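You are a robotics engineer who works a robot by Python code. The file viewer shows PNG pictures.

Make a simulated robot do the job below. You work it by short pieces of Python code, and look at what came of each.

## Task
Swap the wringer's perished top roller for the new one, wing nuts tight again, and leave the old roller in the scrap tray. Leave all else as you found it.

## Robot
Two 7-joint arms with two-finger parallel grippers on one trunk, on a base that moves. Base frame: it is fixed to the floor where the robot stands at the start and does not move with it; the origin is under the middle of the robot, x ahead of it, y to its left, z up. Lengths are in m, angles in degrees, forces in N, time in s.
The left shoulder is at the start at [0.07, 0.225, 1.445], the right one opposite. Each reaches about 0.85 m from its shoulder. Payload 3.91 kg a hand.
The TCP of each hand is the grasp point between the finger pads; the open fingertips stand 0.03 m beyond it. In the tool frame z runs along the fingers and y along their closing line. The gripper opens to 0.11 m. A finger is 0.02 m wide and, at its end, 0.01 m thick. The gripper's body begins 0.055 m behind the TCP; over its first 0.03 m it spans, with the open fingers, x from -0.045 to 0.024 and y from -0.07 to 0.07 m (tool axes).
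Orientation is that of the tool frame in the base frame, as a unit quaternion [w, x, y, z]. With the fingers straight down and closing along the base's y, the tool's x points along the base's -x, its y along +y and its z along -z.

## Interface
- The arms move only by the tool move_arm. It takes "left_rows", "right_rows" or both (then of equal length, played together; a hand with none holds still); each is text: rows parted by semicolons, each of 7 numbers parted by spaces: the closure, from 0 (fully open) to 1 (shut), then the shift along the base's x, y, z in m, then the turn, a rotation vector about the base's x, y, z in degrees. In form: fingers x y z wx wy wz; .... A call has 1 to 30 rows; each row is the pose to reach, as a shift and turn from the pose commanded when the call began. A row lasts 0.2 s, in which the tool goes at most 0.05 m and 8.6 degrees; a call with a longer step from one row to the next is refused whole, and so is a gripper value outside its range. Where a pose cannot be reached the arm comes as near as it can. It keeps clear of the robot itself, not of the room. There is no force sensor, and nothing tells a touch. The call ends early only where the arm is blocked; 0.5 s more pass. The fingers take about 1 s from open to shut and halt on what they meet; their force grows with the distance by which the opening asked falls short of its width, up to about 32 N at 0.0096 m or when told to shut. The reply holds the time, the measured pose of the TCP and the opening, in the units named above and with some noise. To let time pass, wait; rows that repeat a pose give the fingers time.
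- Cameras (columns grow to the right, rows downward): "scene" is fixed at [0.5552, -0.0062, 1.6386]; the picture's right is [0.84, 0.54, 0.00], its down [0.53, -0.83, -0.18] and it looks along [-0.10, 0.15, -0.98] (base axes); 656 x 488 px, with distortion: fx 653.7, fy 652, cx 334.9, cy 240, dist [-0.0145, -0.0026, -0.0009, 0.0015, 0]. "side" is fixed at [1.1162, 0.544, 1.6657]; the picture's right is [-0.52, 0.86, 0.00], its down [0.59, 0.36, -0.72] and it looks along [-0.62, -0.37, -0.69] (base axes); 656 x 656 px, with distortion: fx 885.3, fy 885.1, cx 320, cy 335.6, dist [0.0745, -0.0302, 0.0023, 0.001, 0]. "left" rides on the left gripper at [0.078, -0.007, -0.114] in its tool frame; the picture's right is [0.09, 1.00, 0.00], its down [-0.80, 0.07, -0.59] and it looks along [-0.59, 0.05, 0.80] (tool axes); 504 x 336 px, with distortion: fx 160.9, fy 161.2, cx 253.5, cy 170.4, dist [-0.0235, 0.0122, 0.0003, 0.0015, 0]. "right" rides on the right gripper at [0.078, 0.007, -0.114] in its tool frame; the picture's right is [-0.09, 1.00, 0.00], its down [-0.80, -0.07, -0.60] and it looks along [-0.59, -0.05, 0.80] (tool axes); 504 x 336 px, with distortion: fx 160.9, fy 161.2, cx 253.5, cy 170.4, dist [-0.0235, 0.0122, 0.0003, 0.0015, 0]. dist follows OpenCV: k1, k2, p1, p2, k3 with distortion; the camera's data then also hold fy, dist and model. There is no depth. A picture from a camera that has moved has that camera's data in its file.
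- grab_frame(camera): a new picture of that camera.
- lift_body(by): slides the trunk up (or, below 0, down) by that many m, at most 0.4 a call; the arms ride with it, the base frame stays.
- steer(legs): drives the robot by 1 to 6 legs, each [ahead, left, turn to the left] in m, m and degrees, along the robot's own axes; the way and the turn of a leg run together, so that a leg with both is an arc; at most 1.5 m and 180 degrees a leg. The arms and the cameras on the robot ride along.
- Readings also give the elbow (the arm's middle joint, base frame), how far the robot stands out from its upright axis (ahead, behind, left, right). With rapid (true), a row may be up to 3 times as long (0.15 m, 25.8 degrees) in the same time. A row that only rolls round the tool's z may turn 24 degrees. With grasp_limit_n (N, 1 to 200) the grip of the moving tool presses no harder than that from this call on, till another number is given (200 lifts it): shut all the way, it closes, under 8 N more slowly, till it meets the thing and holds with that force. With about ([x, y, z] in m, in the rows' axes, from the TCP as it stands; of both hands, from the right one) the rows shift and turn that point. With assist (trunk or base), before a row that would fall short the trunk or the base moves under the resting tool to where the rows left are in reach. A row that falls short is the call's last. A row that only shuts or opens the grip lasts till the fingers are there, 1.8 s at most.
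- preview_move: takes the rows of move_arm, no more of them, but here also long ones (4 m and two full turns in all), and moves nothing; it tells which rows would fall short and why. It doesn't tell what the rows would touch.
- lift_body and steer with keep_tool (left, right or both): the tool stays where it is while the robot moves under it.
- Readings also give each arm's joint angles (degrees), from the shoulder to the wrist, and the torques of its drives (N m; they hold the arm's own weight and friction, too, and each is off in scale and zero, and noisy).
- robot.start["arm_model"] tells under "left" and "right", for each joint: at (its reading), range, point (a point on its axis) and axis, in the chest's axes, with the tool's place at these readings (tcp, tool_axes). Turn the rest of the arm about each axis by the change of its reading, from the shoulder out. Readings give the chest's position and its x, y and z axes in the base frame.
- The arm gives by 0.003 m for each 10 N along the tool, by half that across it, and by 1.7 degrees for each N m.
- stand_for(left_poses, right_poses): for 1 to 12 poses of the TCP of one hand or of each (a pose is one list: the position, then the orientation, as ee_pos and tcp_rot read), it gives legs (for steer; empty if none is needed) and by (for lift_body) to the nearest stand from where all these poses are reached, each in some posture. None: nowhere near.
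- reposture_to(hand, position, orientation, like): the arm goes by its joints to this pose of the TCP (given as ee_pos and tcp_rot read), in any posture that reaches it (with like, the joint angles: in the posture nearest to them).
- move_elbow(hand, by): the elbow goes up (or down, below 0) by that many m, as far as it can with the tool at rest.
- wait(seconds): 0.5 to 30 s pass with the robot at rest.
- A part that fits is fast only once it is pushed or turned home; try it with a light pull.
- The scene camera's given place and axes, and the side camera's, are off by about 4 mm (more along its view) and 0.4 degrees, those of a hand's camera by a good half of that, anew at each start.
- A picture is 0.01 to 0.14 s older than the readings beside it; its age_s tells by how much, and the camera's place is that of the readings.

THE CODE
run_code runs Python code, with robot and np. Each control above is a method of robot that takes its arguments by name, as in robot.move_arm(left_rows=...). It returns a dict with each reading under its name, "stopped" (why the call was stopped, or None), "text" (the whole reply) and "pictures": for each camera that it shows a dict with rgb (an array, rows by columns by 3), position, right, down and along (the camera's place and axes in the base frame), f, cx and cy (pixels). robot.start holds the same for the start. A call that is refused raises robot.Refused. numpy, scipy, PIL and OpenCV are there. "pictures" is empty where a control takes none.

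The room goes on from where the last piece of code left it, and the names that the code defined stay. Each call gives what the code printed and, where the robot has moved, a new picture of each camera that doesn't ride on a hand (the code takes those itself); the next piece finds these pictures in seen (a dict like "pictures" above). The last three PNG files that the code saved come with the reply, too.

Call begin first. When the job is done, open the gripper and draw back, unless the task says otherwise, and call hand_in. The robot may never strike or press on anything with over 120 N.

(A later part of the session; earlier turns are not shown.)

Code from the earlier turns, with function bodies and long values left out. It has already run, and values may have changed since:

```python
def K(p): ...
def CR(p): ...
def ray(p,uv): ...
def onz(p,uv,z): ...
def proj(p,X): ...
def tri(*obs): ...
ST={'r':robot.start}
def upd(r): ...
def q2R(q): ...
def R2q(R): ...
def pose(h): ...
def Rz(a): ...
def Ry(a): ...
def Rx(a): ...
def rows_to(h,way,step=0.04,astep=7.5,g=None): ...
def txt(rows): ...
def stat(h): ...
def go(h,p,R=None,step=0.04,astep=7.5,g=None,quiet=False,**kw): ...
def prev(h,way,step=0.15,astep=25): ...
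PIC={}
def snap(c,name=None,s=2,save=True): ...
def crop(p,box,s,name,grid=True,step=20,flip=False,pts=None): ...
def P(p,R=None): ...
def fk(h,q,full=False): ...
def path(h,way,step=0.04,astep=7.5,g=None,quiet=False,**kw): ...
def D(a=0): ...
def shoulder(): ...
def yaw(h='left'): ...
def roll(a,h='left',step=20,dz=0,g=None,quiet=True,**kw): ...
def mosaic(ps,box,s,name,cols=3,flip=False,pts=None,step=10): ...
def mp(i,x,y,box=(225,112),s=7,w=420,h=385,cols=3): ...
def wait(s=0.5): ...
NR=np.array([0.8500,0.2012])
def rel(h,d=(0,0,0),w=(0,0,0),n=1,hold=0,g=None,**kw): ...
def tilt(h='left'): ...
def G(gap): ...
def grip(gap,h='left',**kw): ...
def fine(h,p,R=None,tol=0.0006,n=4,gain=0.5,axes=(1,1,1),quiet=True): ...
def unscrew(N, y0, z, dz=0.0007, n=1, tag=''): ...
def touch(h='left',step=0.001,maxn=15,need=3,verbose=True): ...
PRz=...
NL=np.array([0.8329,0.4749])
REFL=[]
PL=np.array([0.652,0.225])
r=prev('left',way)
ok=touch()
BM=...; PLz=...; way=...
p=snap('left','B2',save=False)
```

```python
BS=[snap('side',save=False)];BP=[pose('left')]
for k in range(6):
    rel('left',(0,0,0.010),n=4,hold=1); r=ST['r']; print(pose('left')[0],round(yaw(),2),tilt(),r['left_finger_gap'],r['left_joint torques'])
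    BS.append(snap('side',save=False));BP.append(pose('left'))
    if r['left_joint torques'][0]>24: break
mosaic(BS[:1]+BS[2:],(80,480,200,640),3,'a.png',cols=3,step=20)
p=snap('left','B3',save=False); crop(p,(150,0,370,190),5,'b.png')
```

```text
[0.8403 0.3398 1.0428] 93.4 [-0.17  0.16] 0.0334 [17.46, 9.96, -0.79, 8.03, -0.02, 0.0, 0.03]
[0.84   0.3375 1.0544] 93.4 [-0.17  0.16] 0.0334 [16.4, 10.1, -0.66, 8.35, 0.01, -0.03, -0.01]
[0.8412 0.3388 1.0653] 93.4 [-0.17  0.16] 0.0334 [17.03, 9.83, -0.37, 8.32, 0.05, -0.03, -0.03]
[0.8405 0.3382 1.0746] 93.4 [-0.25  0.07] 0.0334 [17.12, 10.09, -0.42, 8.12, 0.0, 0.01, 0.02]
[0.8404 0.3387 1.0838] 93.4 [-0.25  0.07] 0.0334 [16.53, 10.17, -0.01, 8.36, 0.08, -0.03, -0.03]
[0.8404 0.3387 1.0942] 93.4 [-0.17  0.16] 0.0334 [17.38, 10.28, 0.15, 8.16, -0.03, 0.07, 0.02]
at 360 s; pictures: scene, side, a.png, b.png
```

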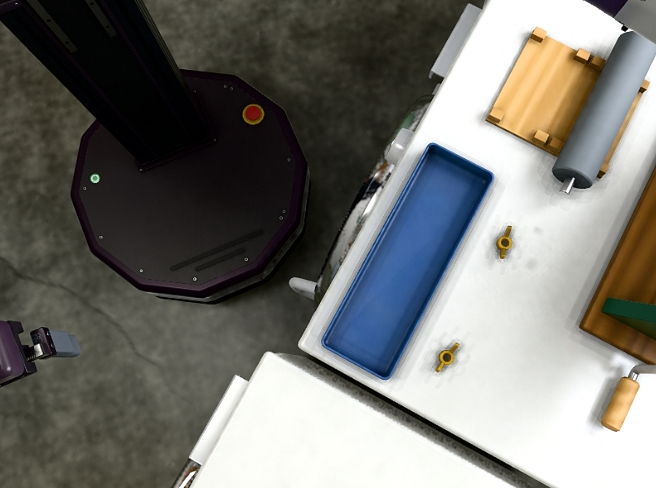

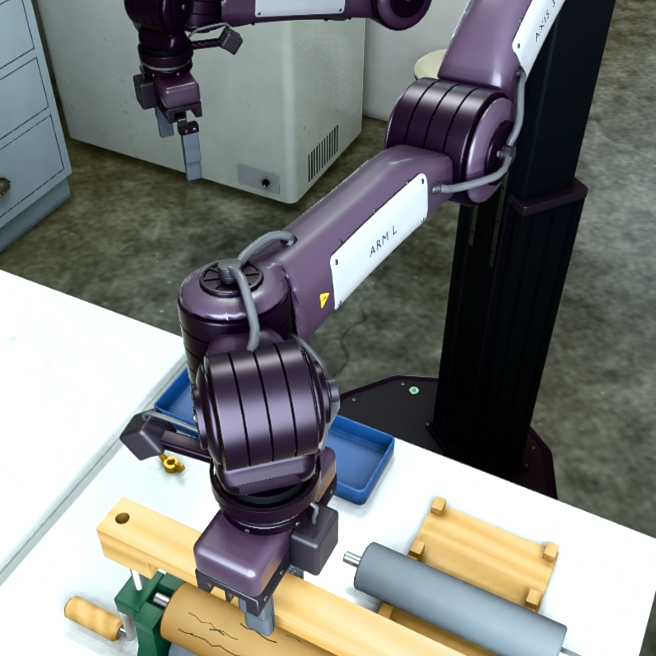

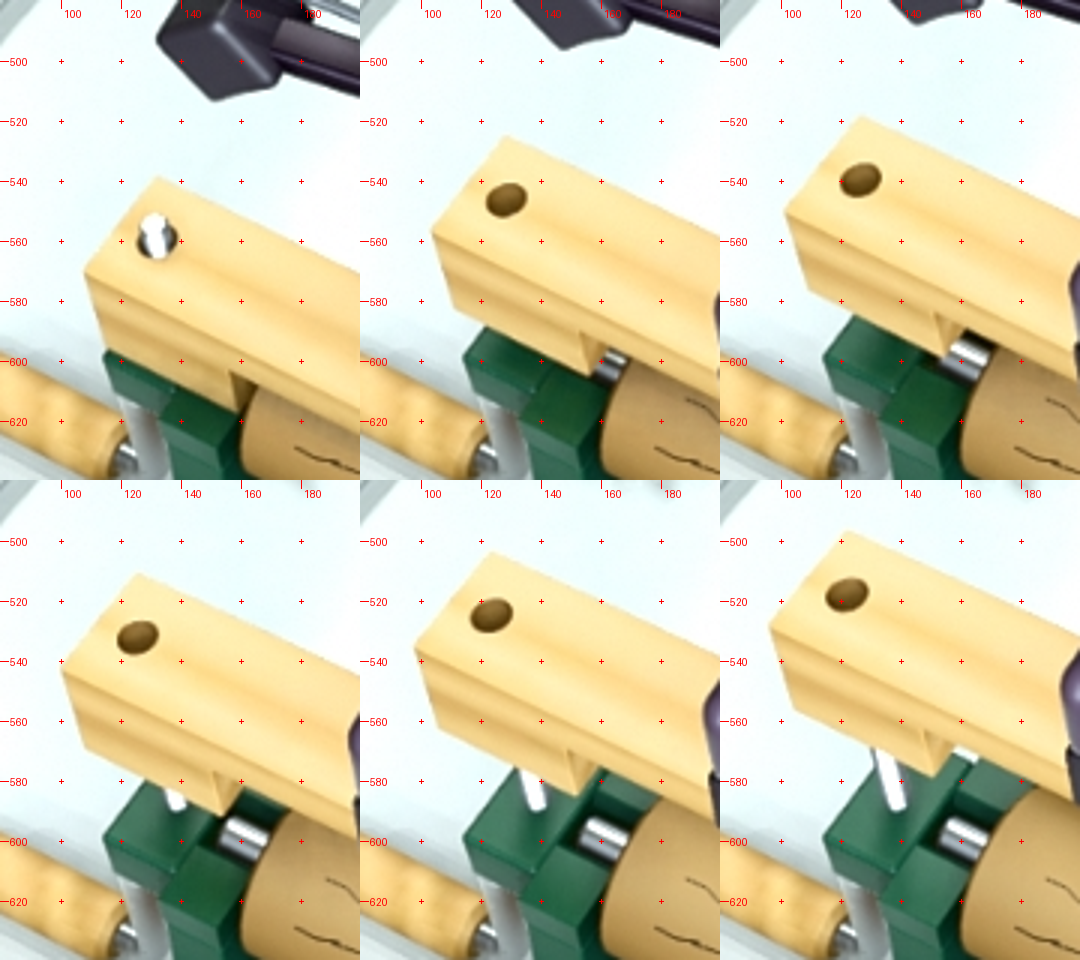

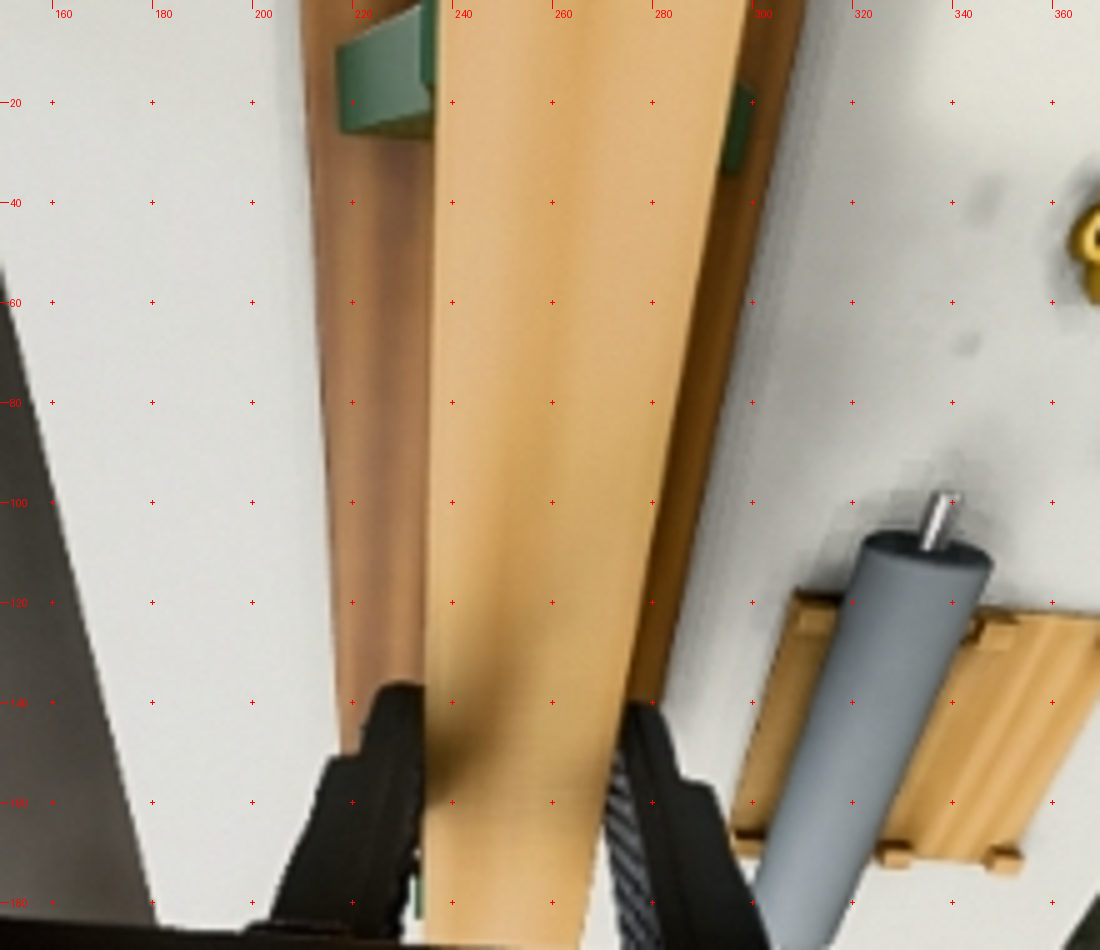

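```python
PB=np.array([0.722,0.157])
RB=D(89.8)
way=[([0.79,0.31,1.094],RB),([0.755,0.25,1.06],RB),([0.728,0.17,1.0],RB),([*PB,0.96],RB),([*PB,0.92],RB)]
r=prev('left',way)
if 'every row' in r['text']:
    path('left',way,step=0.02)
    fine('left',[*PB,0.915],RB,quiet=False)
p=snap('left',save=False); crop(p,(100,0,420,190),4,'b.png')
```

```text
every row is in reach
left t 363.5 pos [0.7215 0.1561 0.9202] z [ 0.004 -0.004 -1.   ] y [-0.998 -0.058 -0.004] gap 0.0334 
   q [31.3, -1.6, 22.7, 51.4, 51.4, -73.8, 58.4] tq [15.37, 2.85, -1.97, 7.92, 0.15, 0.0, -0.08] stopped None
left t 366.1 pos [0.7226 0.1577 0.9146] z [ 0.004 -0.004 -1.   ] y [-0.998 -0.058 -0.004] gap 0.0334 
   q [31.6, -1.6, 23.7, 50.4, 50.3, -72.7, 58.9] tq [15.79, 3.17, -1.95, 8.18, 0.06, 0.01, -0.02] stopped None
at 366 s; pictures: scene, side, b.png
```

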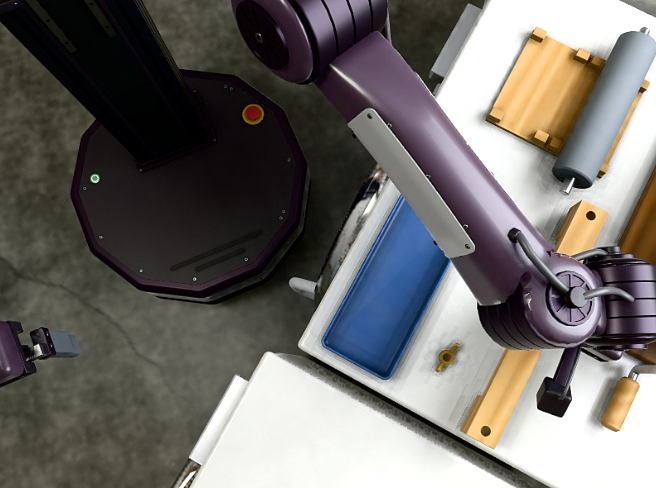

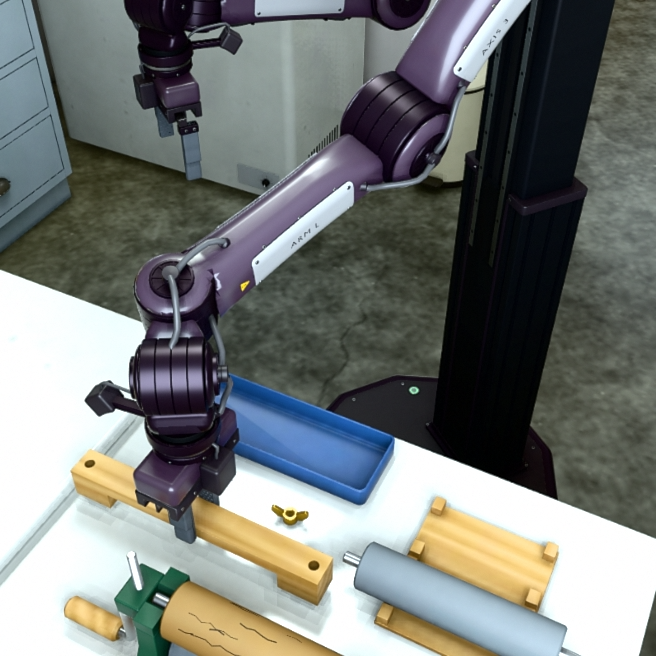

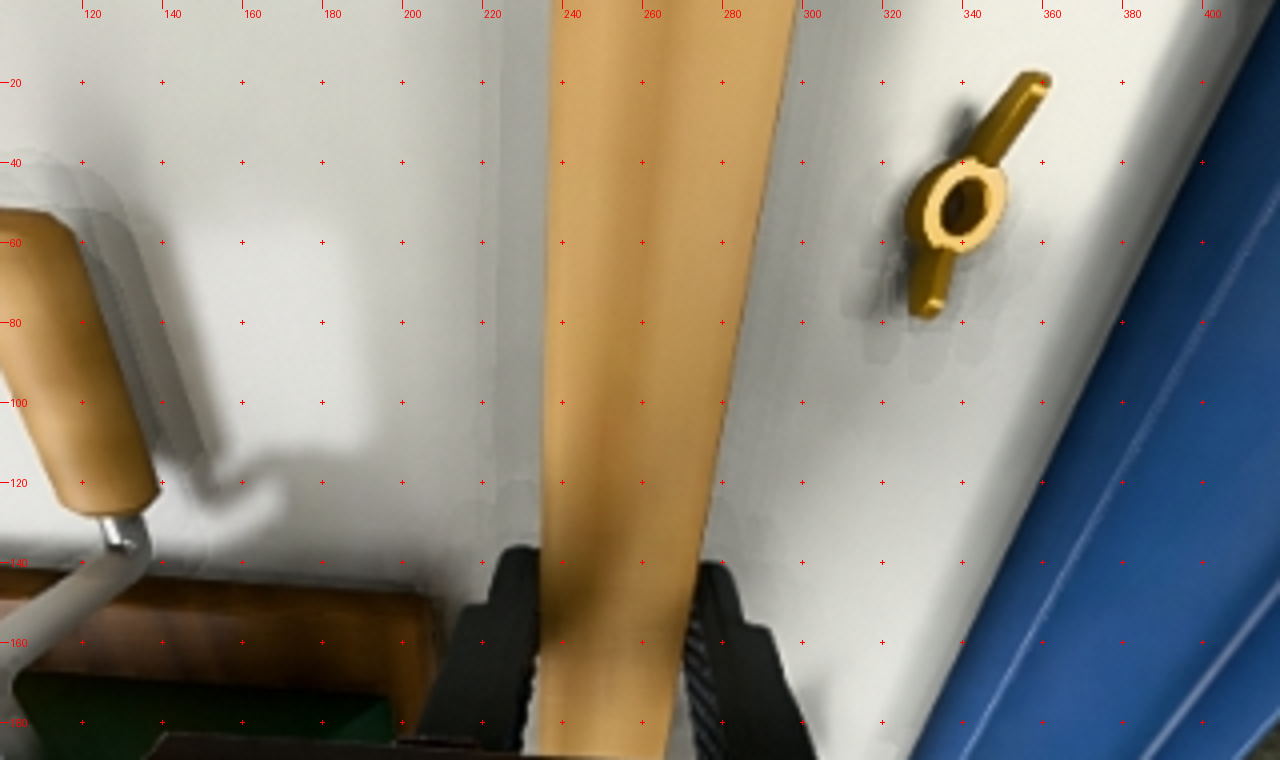

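```python
BH=(pose('left'),snap('scene',save=False),snap('side',save=False),p)
rel('left',(0,0,-0.008),n=3,hold=1)
ok=touch(); print(ok)
if ok:
    PBz=pose('left')
    rel('left',(0,0,0.0025),hold=1); stat('left')
    BD=(pose('left'),snap('scene',save=False),snap('side',save=False),snap('left',save=False))
    print(grip(0.055)); stat('left')
    rel('left',(0,0,0.06),n=5,hold=1)
    way=[([0.745,0.2,1.03],RB),([0.79,0.3,1.07],RB),([*BM,1.075],RB)]
    path('left',way,step=0.03); grip(0.085)
    fine('left',[*BM,1.07],RB,quiet=False); wait()
    p=snap('left','O1',save=False); crop(p,(150,0,370,190),5,'b.png')
```

```text
0 [0.7222 0.1587 0.9043] [16.2, 4.02, -1.94, 8.06, -0.05, 0.09, -0.01]
   1 [0.7228 0.1574 0.9037] [15.55, 2.94, -2.01, 8.08, -0.03, 0.09, 0.02]
   2 [0.7218 0.158  0.9038] [16.3, 3.66, -1.91, 7.84, -0.03, 0.11, 0.0]
   3 [0.722  0.1581 0.9033] [15.99, 3.93, -1.95, 7.74, -0.05, 0.1, 0.02]
   4 [0.7232 0.158  0.9032] [15.42, 4.02, -2.01, 6.97, 0.16, 0.1, 0.03]
   5 [0.7233 0.158  0.9031] [14.33, 3.47, -1.51, 6.22, 0.05, -0.06, -0.07]
   6 [0.7233 0.158  0.903 ] [14.0, 3.16, -1.58, 5.72, -0.05, 0.06, -0.05]
True
left t 371.1 pos [0.7234 0.158  0.903 ] z [ 0.001 -0.001 -1.   ] y [-0.998 -0.059 -0.001] gap 0.0334 
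   q [32.4, -1.6, 25.5, 47.6, 48.1, -70.3, 60.2] tq [14.53, 2.87, -1.45, 7.39, -0.07, 0.07, -0.11] stopped None
0.0553
left t 372.4 pos [0.7234 0.1583 0.9027] z [ 0.003  0.    -1.   ] y [-0.998 -0.062 -0.003] gap 0.0553 
   q [32.4, -1.6, 25.5, 47.4, 48.0, -70.2, 60.2] tq [15.22, 2.79, -1.93, 7.29, 0.02, 0.0, -0.03] stopped None
left t 376.5 pos [0.8413 0.338  1.0764] z [ 0. -0. -1.] y [-0.998 -0.059  0.   ] gap 0.0553 
   q [46.3, 25.5, 19.4, 40.9, 49.8, -93.1, 46.5] tq [15.54, 8.68, -0.3, 8.08, 0.14, 0.09, -0.04] stopped None
left t 380.4 pos [0.8415 0.338  1.0698] z [ 0. -0. -1.] y [-0.998 -0.059  0.   ] gap 0.0853 
   q [46.4, 25.1, 20.5, 40.0, 49.1, -91.7, 46.7] tq [15.98, 9.26, -0.15, 7.94, 0.04, 0.01, -0.04] stopped None
at 381 s; pictures: scene, side, b.png
```

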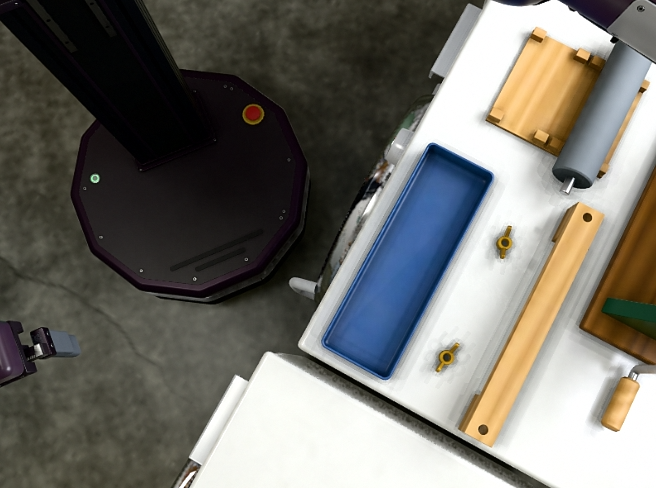

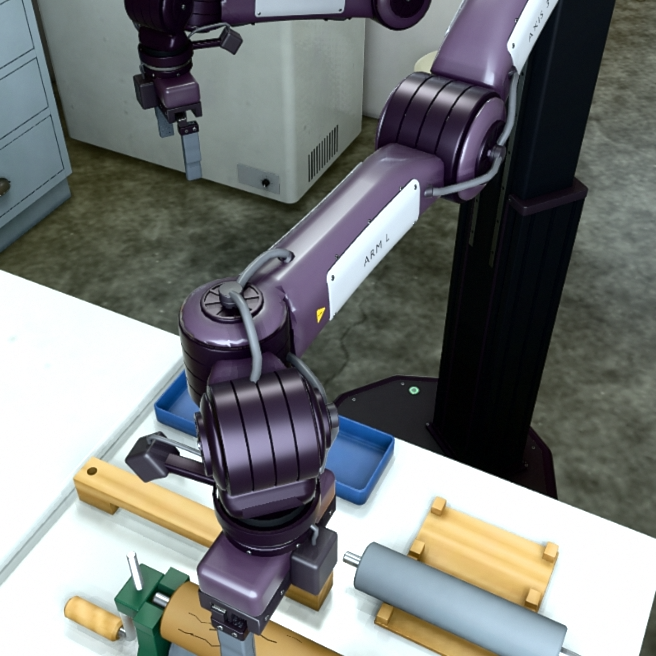

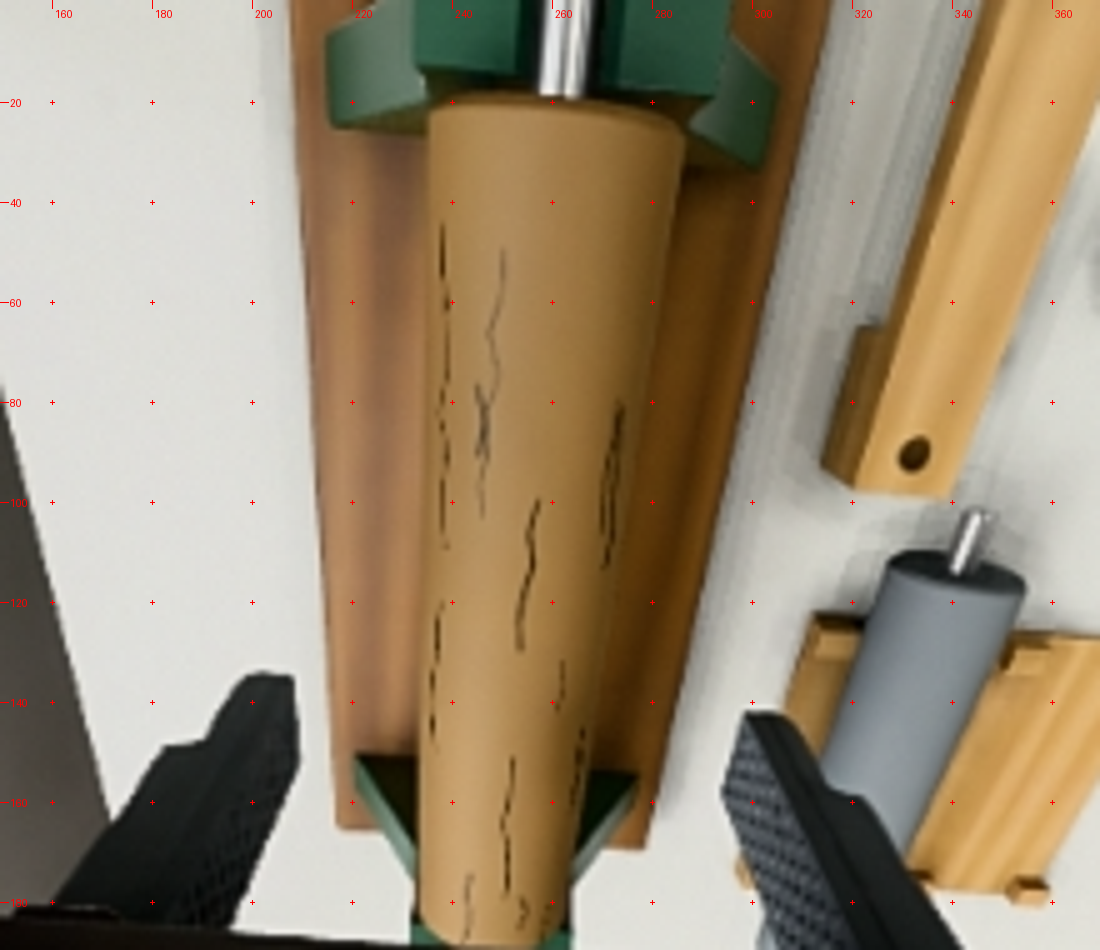

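```python
go('left',[0.835,0.44,1.08],RB,step=0.03); wait()
p2=snap('left','O2',save=False); crop(p2,(170,0,340,190),5,'a.png')
s=snap('side','O2s',save=False); crop(s,(100,540,260,656),6,'b.png',step=10)
p=PIC['O1']
for z in (0.97,0.975,0.98):
  for v,(ul,ur) in {30:(235,285.6),100:(234.3,274.5),170:(233,264.5)}.items():
    a,b=onz(p,(ul,v),z),onz(p,(ur,v),z); print(z,v,(a+b)/2,np.linalg.norm(a-b))
```

```text
left t 382.3 pos [0.8336 0.4397 1.0804] z [ 0. -0. -1.] y [-0.998 -0.059  0.   ] gap 0.0853 
   q [43.7, 33.1, 27.6, 39.4, 45.1, -92.6, 40.6] tq [13.73, 11.25, -0.64, 8.04, 0.15, -0.03, 0.02] stopped None
0.97 30 [0.8494 0.2421 0.97  ] 0.051093990235279836
0.97 100 [0.8451 0.309  0.97  ] 0.050248460859763346
0.97 170 [0.8379 0.4173 0.97  ] 0.05178749229060349
0.975 30 [0.8495 0.2426 0.975 ] 0.04989628769811911
0.975 100 [0.8453 0.3078 0.975 ] 0.049070578514246045
0.975 170 [0.8383 0.4137 0.975 ] 0.05057353325894377
0.98 30 [0.8496 0.2431 0.98  ] 0.04869858516095826
0.98 100 [0.8455 0.3067 0.98  ] 0.047892696168728856
0.98 170 [0.8386 0.4101 0.98  ] 0.049359574227284056
at 383 s; pictures: scene, side, a.png, b.png
```

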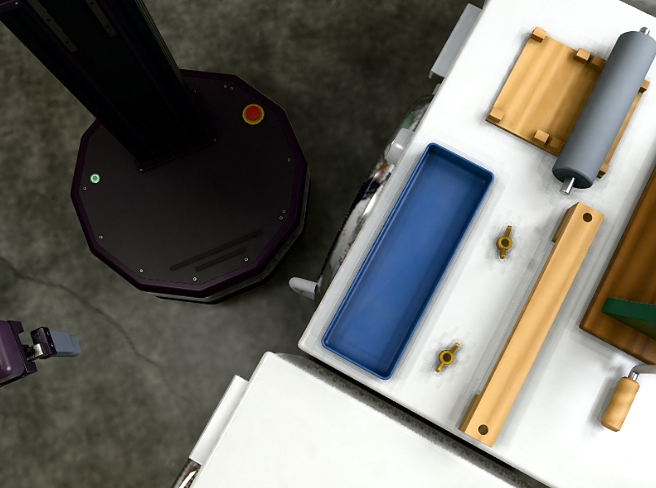

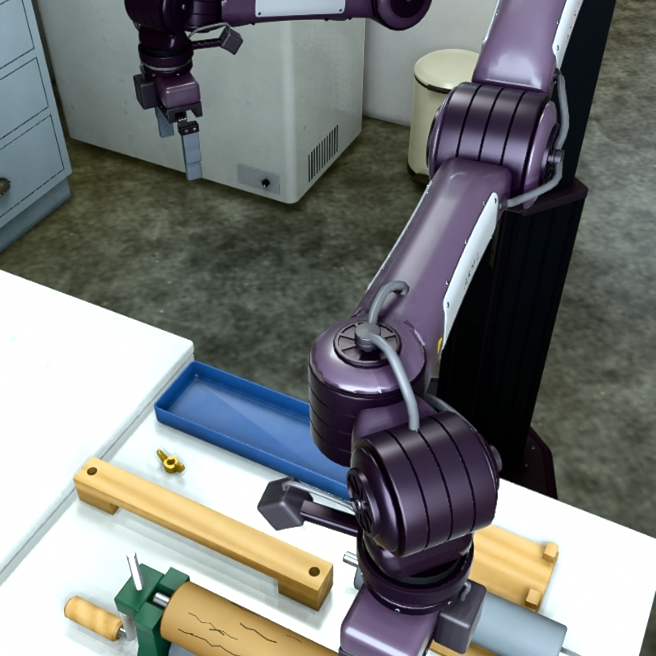

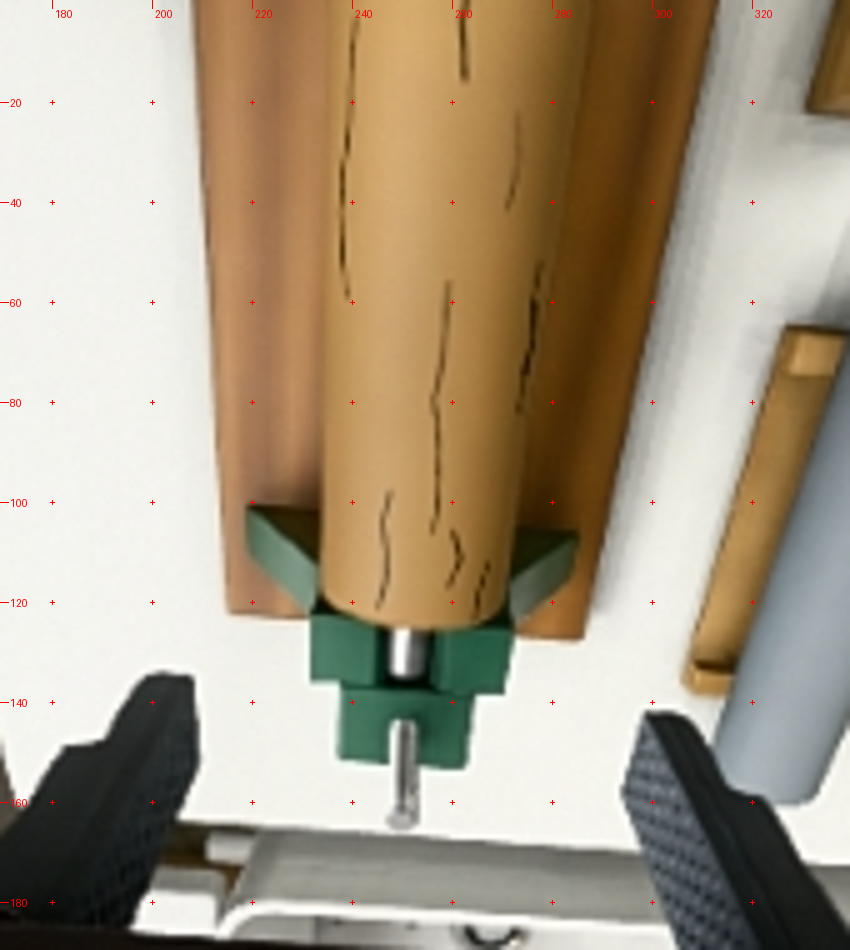

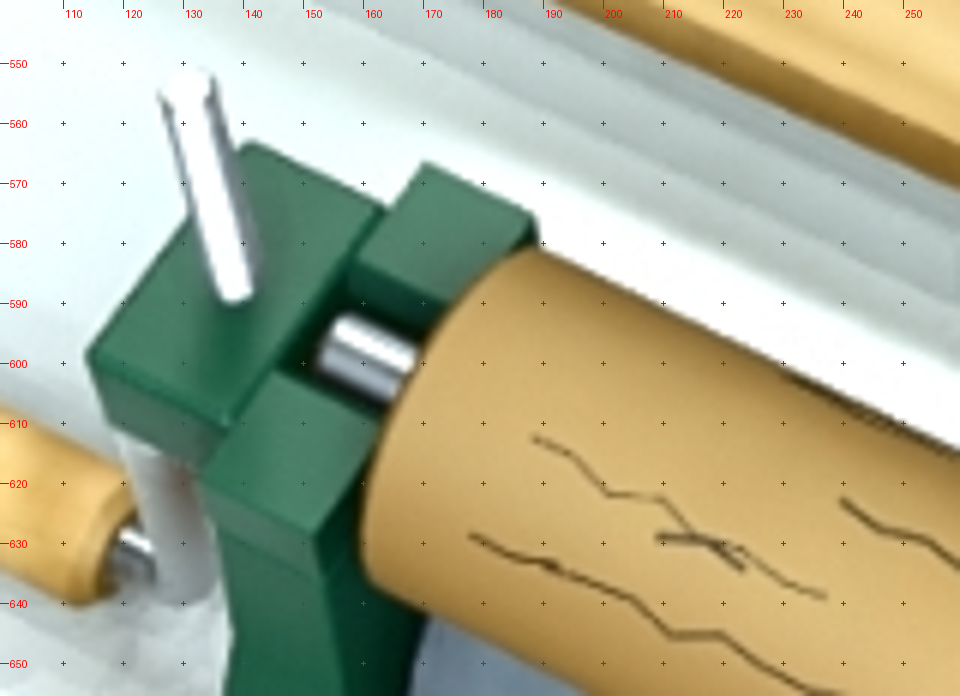

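```python
grip(0.075)
way=[([*BM,1.06],RB),([*BM,0.992],RB)]
r=prev('left',way)
if 'every row' in r['text']:
    path('left',way,step=0.02)
    fine('left',[*BM,0.99],RB,quiet=False)
    print(grip(0.0)); stat('left'); OG=pose('left')
    pa=snap('left','O3',save=False); OS=[snap('side',save=False)]
    for k in range(3):
        rel('left',(0,0,0.012),n=4,hold=1); r=ST['r']; print(pose('left')[0],round(yaw(),2),tilt(),r['left_finger_gap'],r['left_joint torques'])
        OS.append(snap('side',save=False))
    pb=snap('left','O4',save=False)
    mosaic([pa,pb],(190,0,330,190),4,'a.png',step=20)
    mosaic(OS,(110,530,210,650),3.5,'b.png',cols=4,step=20)
```

```text
every row is in reach
left t 387.2 pos [0.8413 0.3415 0.991 ] z [-0.003 -0.    -1.   ] y [-0.998 -0.059  0.003] gap 0.0754 
   q [49.8, 24.7, 31.2, 23.7, 36.6, -74.1, 54.2] tq [15.83, 8.08, -0.75, 7.76, 0.06, -0.02, -0.03] stopped None
left t 389.7 pos [0.8404 0.3391 0.9877] z [-0.003 -0.    -1.   ] y [-0.998 -0.059  0.003] gap 0.0754 
   q [49.8, 24.4, 31.3, 23.6, 36.5, -73.8, 54.4] tq [16.72, 9.03, -1.28, 7.44, -0.07, 0.12, 0.03] stopped None
0.0488
left t 391.4 pos [0.8408 0.3387 0.9882] z [ 0.001  0.001 -1.   ] y [-0.998 -0.061 -0.001] gap 0.0488 
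   q [49.7, 24.3, 31.5, 23.9, 36.8, -73.8, 54.2] tq [13.7, 8.23, -0.93, 6.2, 0.38, -0.15, -0.03] stopped None
[0.8414 0.3377 0.9997] 93.49 [-0.17  0.16] 0.0488 [18.78, 9.85, -1.46, 10.14, 0.13, -0.05, -0.07]
[0.8417 0.3374 1.0119] 93.49 [-0.17  0.16] 0.0488 [19.54, 10.56, -1.47, 9.57, 0.02, 0.04, -0.01]
[0.8413 0.3374 1.0248] 93.4 [-0.17  0.16] 0.0488 [18.68, 10.59, -0.98, 10.08, 0.09, -0.06, -0.06]
at 396 s; pictures: scene, side, a.png, b.png
```

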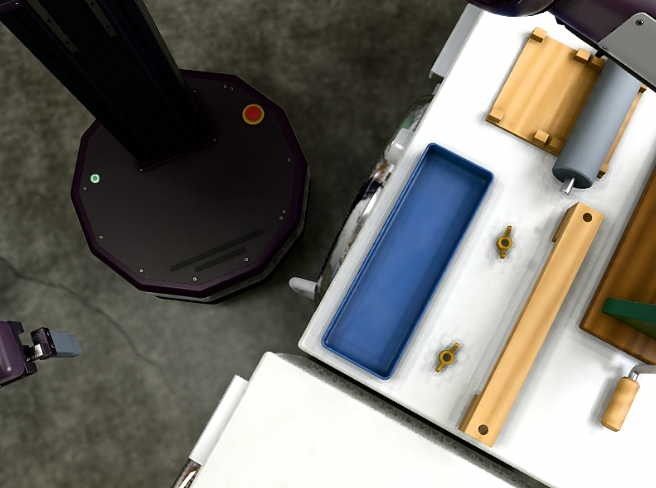

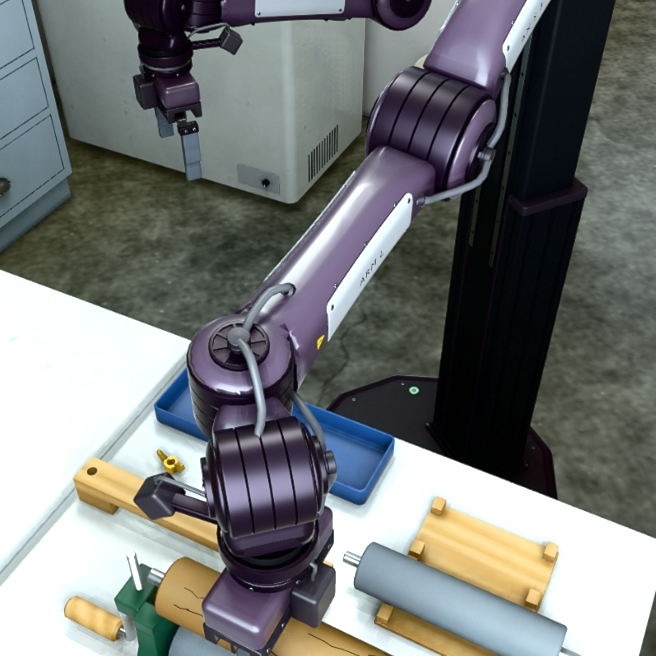

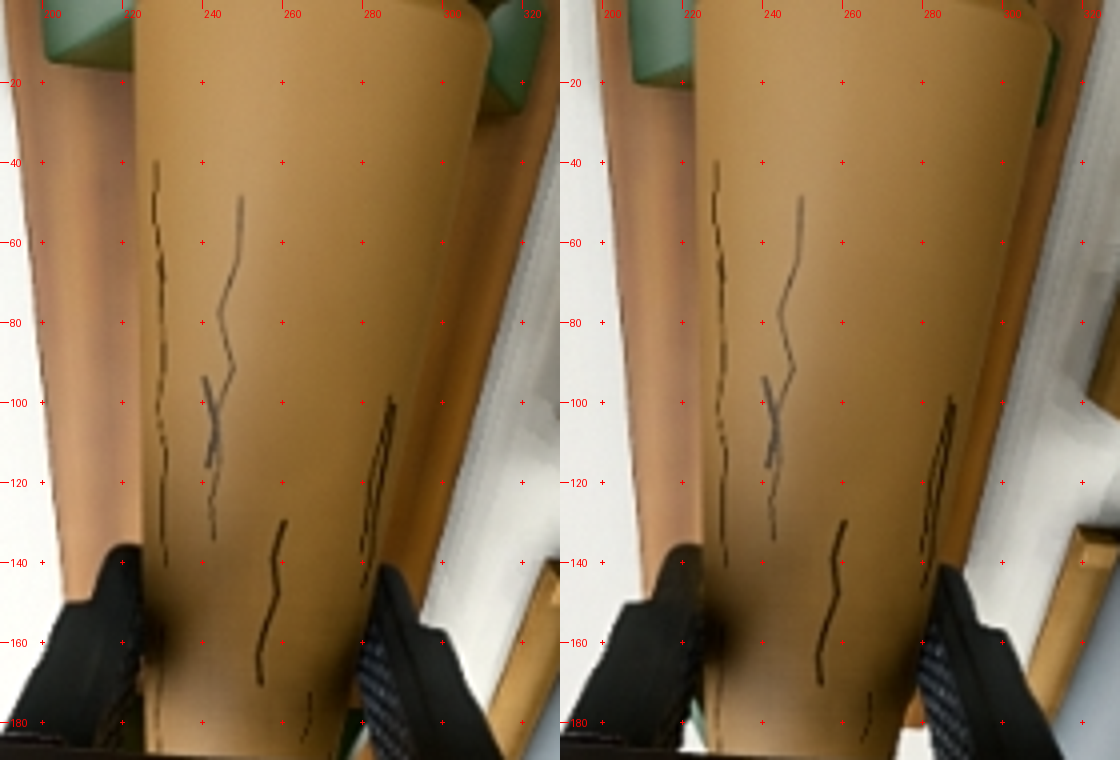

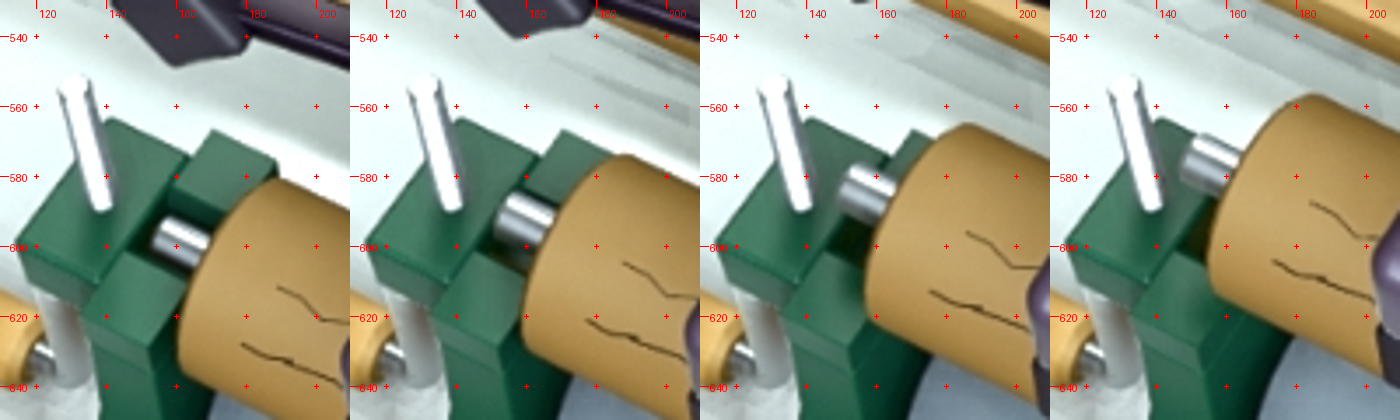

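```python
s=snap('scene','T0',save=False)
crop(s,(305,130,525,395),4,'a.png')
print('nutR',onz(s,(447,357.5),0.860),PRz,'nutL',onz(s,(505,243),0.860),PLz)
way=[([0.8414,0.3376,1.04],RB),([0.77,0.333,1.035],RB),([0.64,0.19,0.985],RB),([0.566,0.143,0.95],RB)]
r=prev('left',way)
if 'every row' in r['text']:
    path('left',way,step=0.025)
p=snap('left','T1',save=False); crop(p,(130,0,400,190),4,'b.png')
```

```text
nutR [0.6653 0.0655 0.86  ] [0.6612 0.0697 0.8824] nutL [0.6545 0.2208 0.86  ] [0.6509 0.224  0.8813]
every row is in reach
left t 400.4 pos [0.5652 0.1452 0.9497] z [ 0.007 -0.001 -1.   ] y [-0.998 -0.066 -0.007] gap 0.0488 
   q [0.9, 3.7, -8.0, 91.5, 70.5, -93.8, 65.8] tq [9.85, 2.25, 0.62, 9.98, 0.15, -0.02, 0.02] stopped None
at 400 s; pictures: scene, side, a.png, b.png
```

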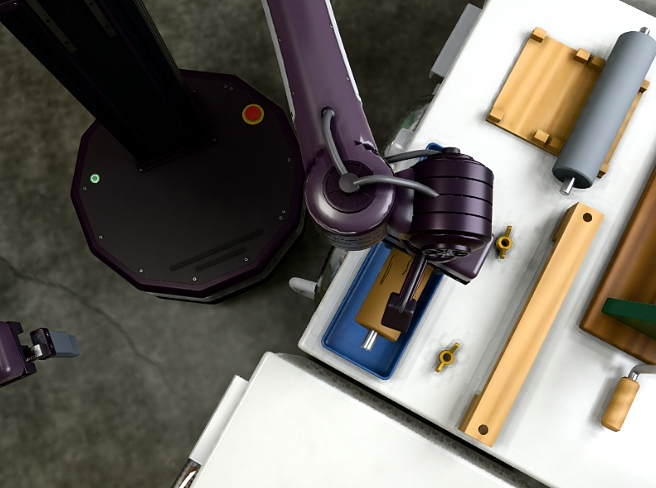

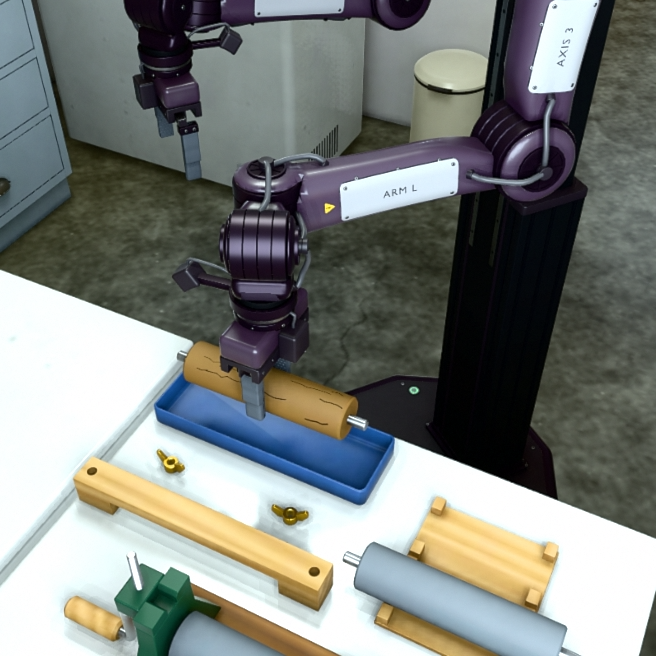

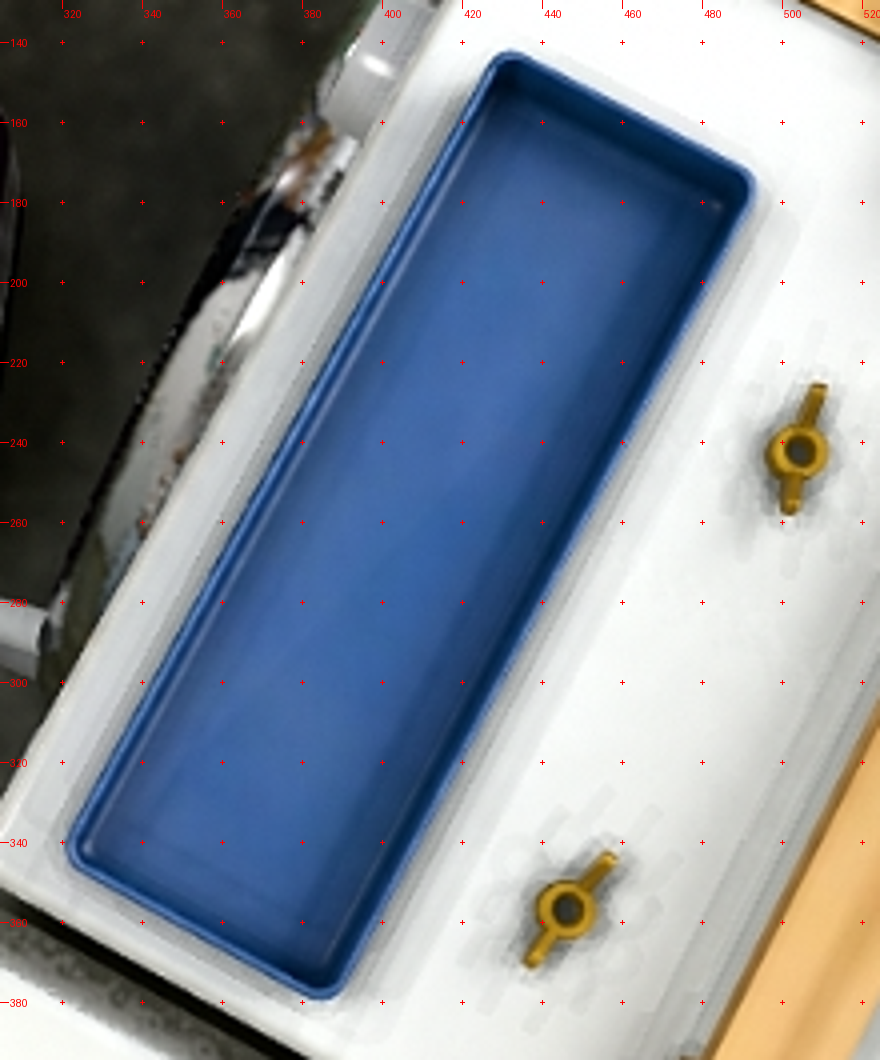

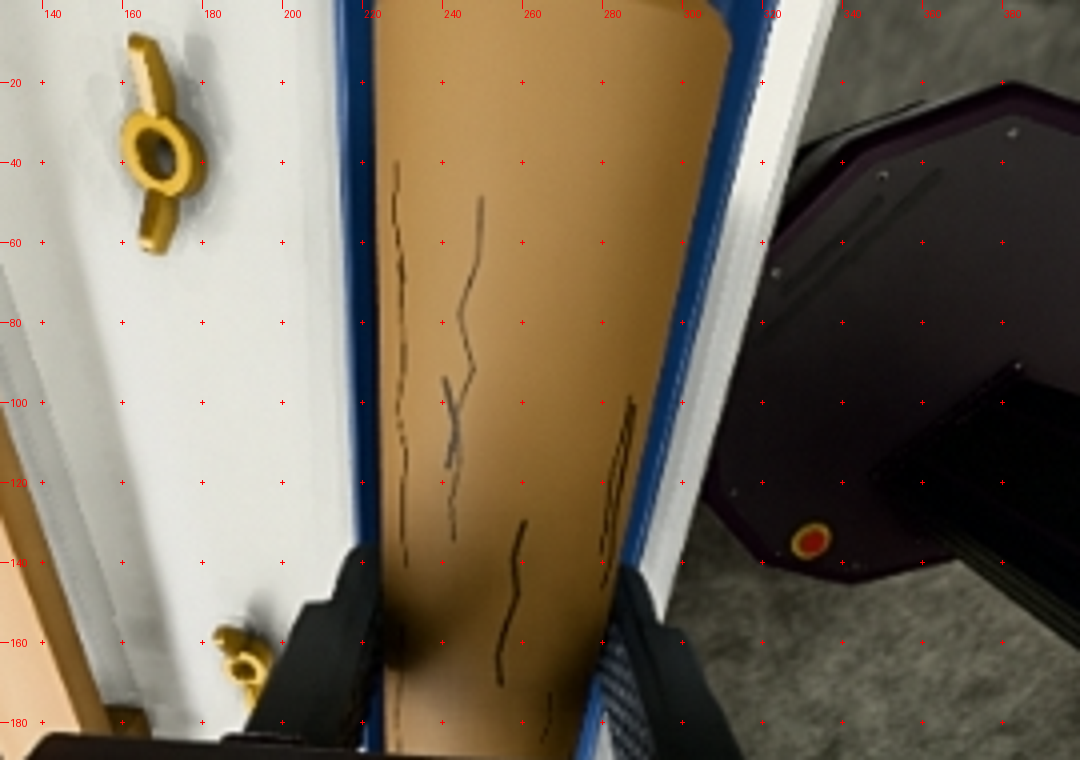

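```python
s=PIC['T0']
offS=np.array([0.6612,0.0697,0])-np.array([*onz(s,(446.2,356.8),0.860)[:2],0]); offS2=np.array([0.6509,0.224,0])-np.array([*onz(s,(504.4,242.5),0.860)[:2],0]);print(offS,offS2)
off=(offS+offS2)/2
for nm,uv in {'near edge':(374.5,240),'far edge':(462,240),'near2':(342.5,300),'far2':(429.5,300),'left end':(462,155),'right end':(353,363)}.items(): print(nm,onz(s,uv,0.878)+off)
p=PIC['T1']
for v,(ul,ur) in {20:(213.5,319),100:(217,298.5),130:(218.5,290.5)}.items():
    a,b=onz(p,(ul,v),0.878),onz(p,(ur,v),0.878); print(v,(a+b)/2,np.linalg.norm(a-b))
s2=snap('scene',save=False);s3=snap('side',save=False)
crop(s3,(160,320,400,460),5,'a.png'); crop(s3,(330,520,620,656),4,'b.png')
```

```text
[-0.0029  0.004   0.    ] [-0.0027  0.0031  0.    ]
near edge [0.5174 0.1393 0.878 ]
far edge [0.6047 0.1949 0.878 ]
near2 [0.5236 0.0589 0.878 ]
far2 [0.609  0.1133 0.878 ]
left end [0.5514 0.2853 0.878 ]
right end [0.5724 0.0043 0.878 ]
20 [0.5704 0.0428 0.878 ] 0.09031560817515717
100 [0.5664 0.1075 0.878 ] 0.08880344076518418
130 [0.5644 0.142  0.878 ] 0.08735085918192176
at 400 s; pictures: a.png, b.png
```

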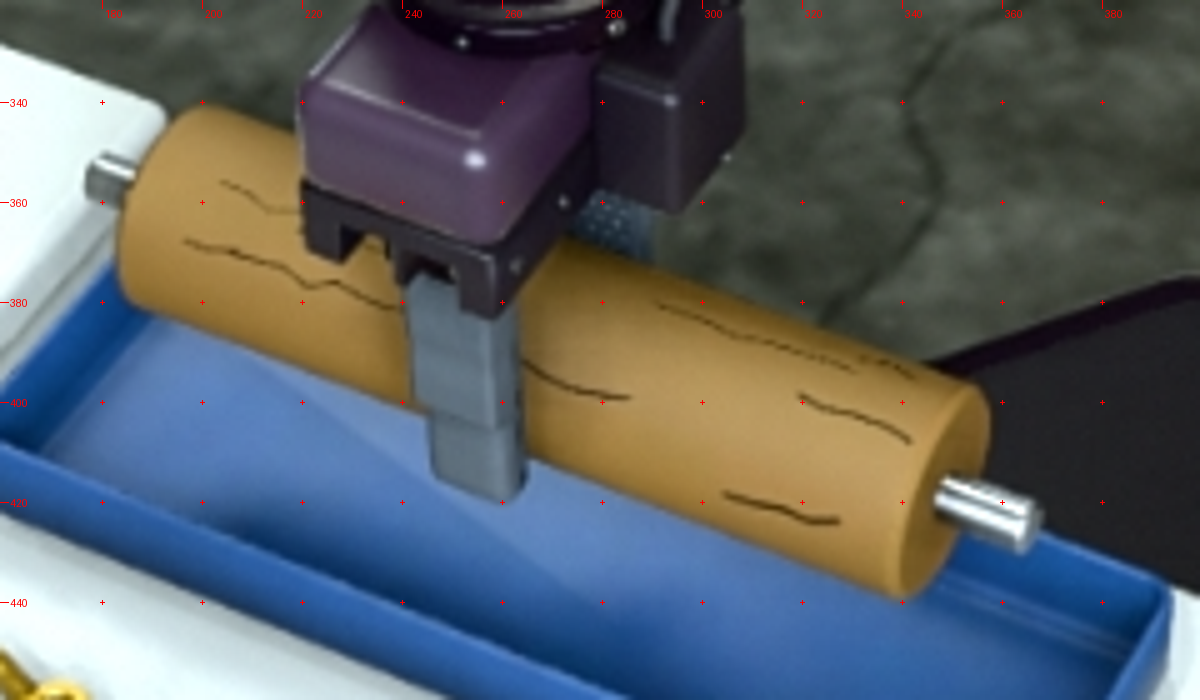

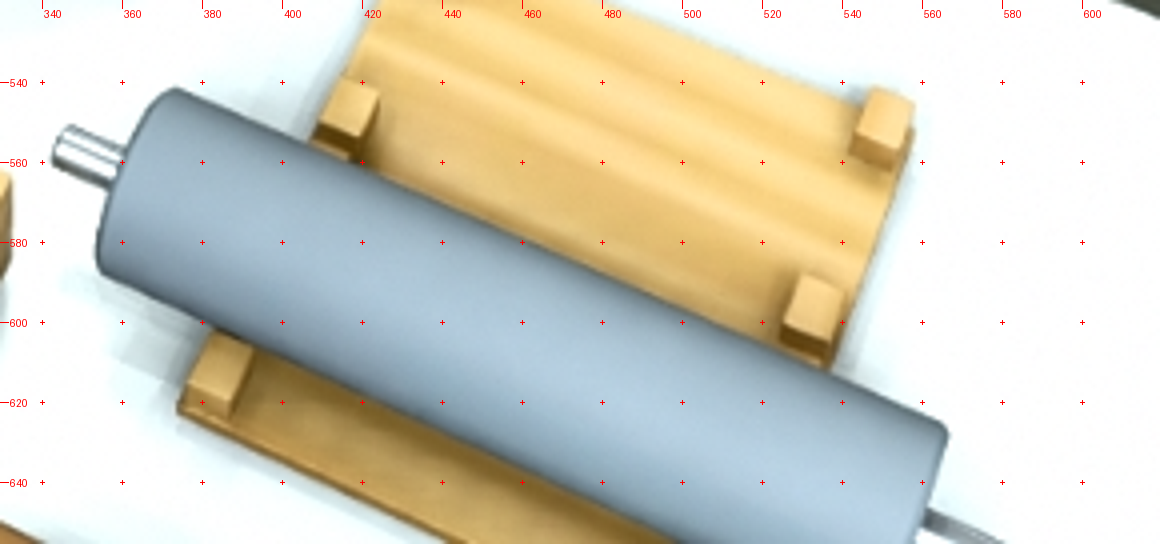

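```python
PT=np.array([0.5635,0.145])
go('left',[*PT,0.92],D(90.2),step=0.01); fine('left',[*PT,0.92],D(90.2),n=2)
go('left',[*PT,0.897],D(90.2),step=0.008)
ok=touch(); print(ok)
if ok:
    rel('left',(0,0,0.002),hold=1); stat('left')
    p=snap('left',save=False)
    print(grip(0.056)); stat('left'); wait(1)
    p2=snap('left',save=False)
    rel('left',(0,0,0.06),n=8,hold=1); wait(1); p3=snap('left',save=False)
    mosaic([p,p2,p3],(180,0,350,190),2.5,'a.png',step=20)
```

```text
left t 401.3 pos [0.5638 0.1426 0.9194] z [ 0.    -0.003 -1.   ] y [-0.998 -0.069  0.   ] gap 0.0488 
   q [1.6, -4.9, 0.7, 86.5, 65.5, -84.7, 62.2] tq [10.08, 0.84, -0.95, 9.76, 0.04, 0.1, 0.0] stopped None
left t 403.5 pos [0.5636 0.1453 0.8954] z [ 0. -0. -1.] y [-0.998 -0.065  0.   ] gap 0.0488 
   q [2.3, -10.1, 7.7, 83.2, 59.5, -78.1, 61.8] tq [10.8, -0.44, -1.52, 9.35, -0.04, 0.08, 0.04] stopped None
   0 [0.5643 0.1459 0.8962] [10.05, -0.55, -1.5, 9.7, -0.05, 0.1, -0.05]
   1 [0.5641 0.1459 0.8963] [10.74, 0.0, -2.03, 9.36, 0.03, 0.03, -0.01]
   2 [0.5649 0.1451 0.8939] [10.77, -0.12, -2.28, 9.34, 0.08, 0.07, -0.01]
   3 [0.5648 0.145  0.8934] [10.21, -0.59, -1.69, 9.64, -0.07, 0.1, -0.06]
   4 [0.5657 0.145  0.8919] [9.92, 0.36, -2.04, 8.82, 0.22, -0.09, 0.0]
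   5 [0.5656 0.1451 0.8919] [9.48, -0.91, -2.24, 7.29, -0.07, -0.02, -0.02]
   6 [0.5658 0.1446 0.8919] [7.57, -1.53, -1.23, 6.46, -0.4, 0.06, -0.06]
   7 [0.5658 0.1446 0.8919] [7.3, -1.26, -1.54, 5.57, -0.26, 0.05, 0.01]
True
left t 408.2 pos [0.5659 0.1445 0.8919] z [ 0.001 -0.001 -1.   ] y [-0.998 -0.069 -0.001] gap 0.0488 
   q [1.9, -9.5, 7.3, 83.0, 56.1, -78.4, 65.6] tq [7.75, -0.32, -2.15, 6.52, 0.08, -0.04, 0.01] stopped None
0.0557
left t 409.5 pos [0.5629 0.1441 0.8907] z [ 0.001 -0.001 -1.   ] y [-0.998 -0.069 -0.001] gap 0.0557 
   q [1.8, -9.9, 7.7, 82.8, 55.7, -77.9, 65.6] tq [8.65, -0.44, -1.38, 7.37, 0.04, 0.04, -0.04] stopped None
at 414 s; pictures: scene, side, a.png
```

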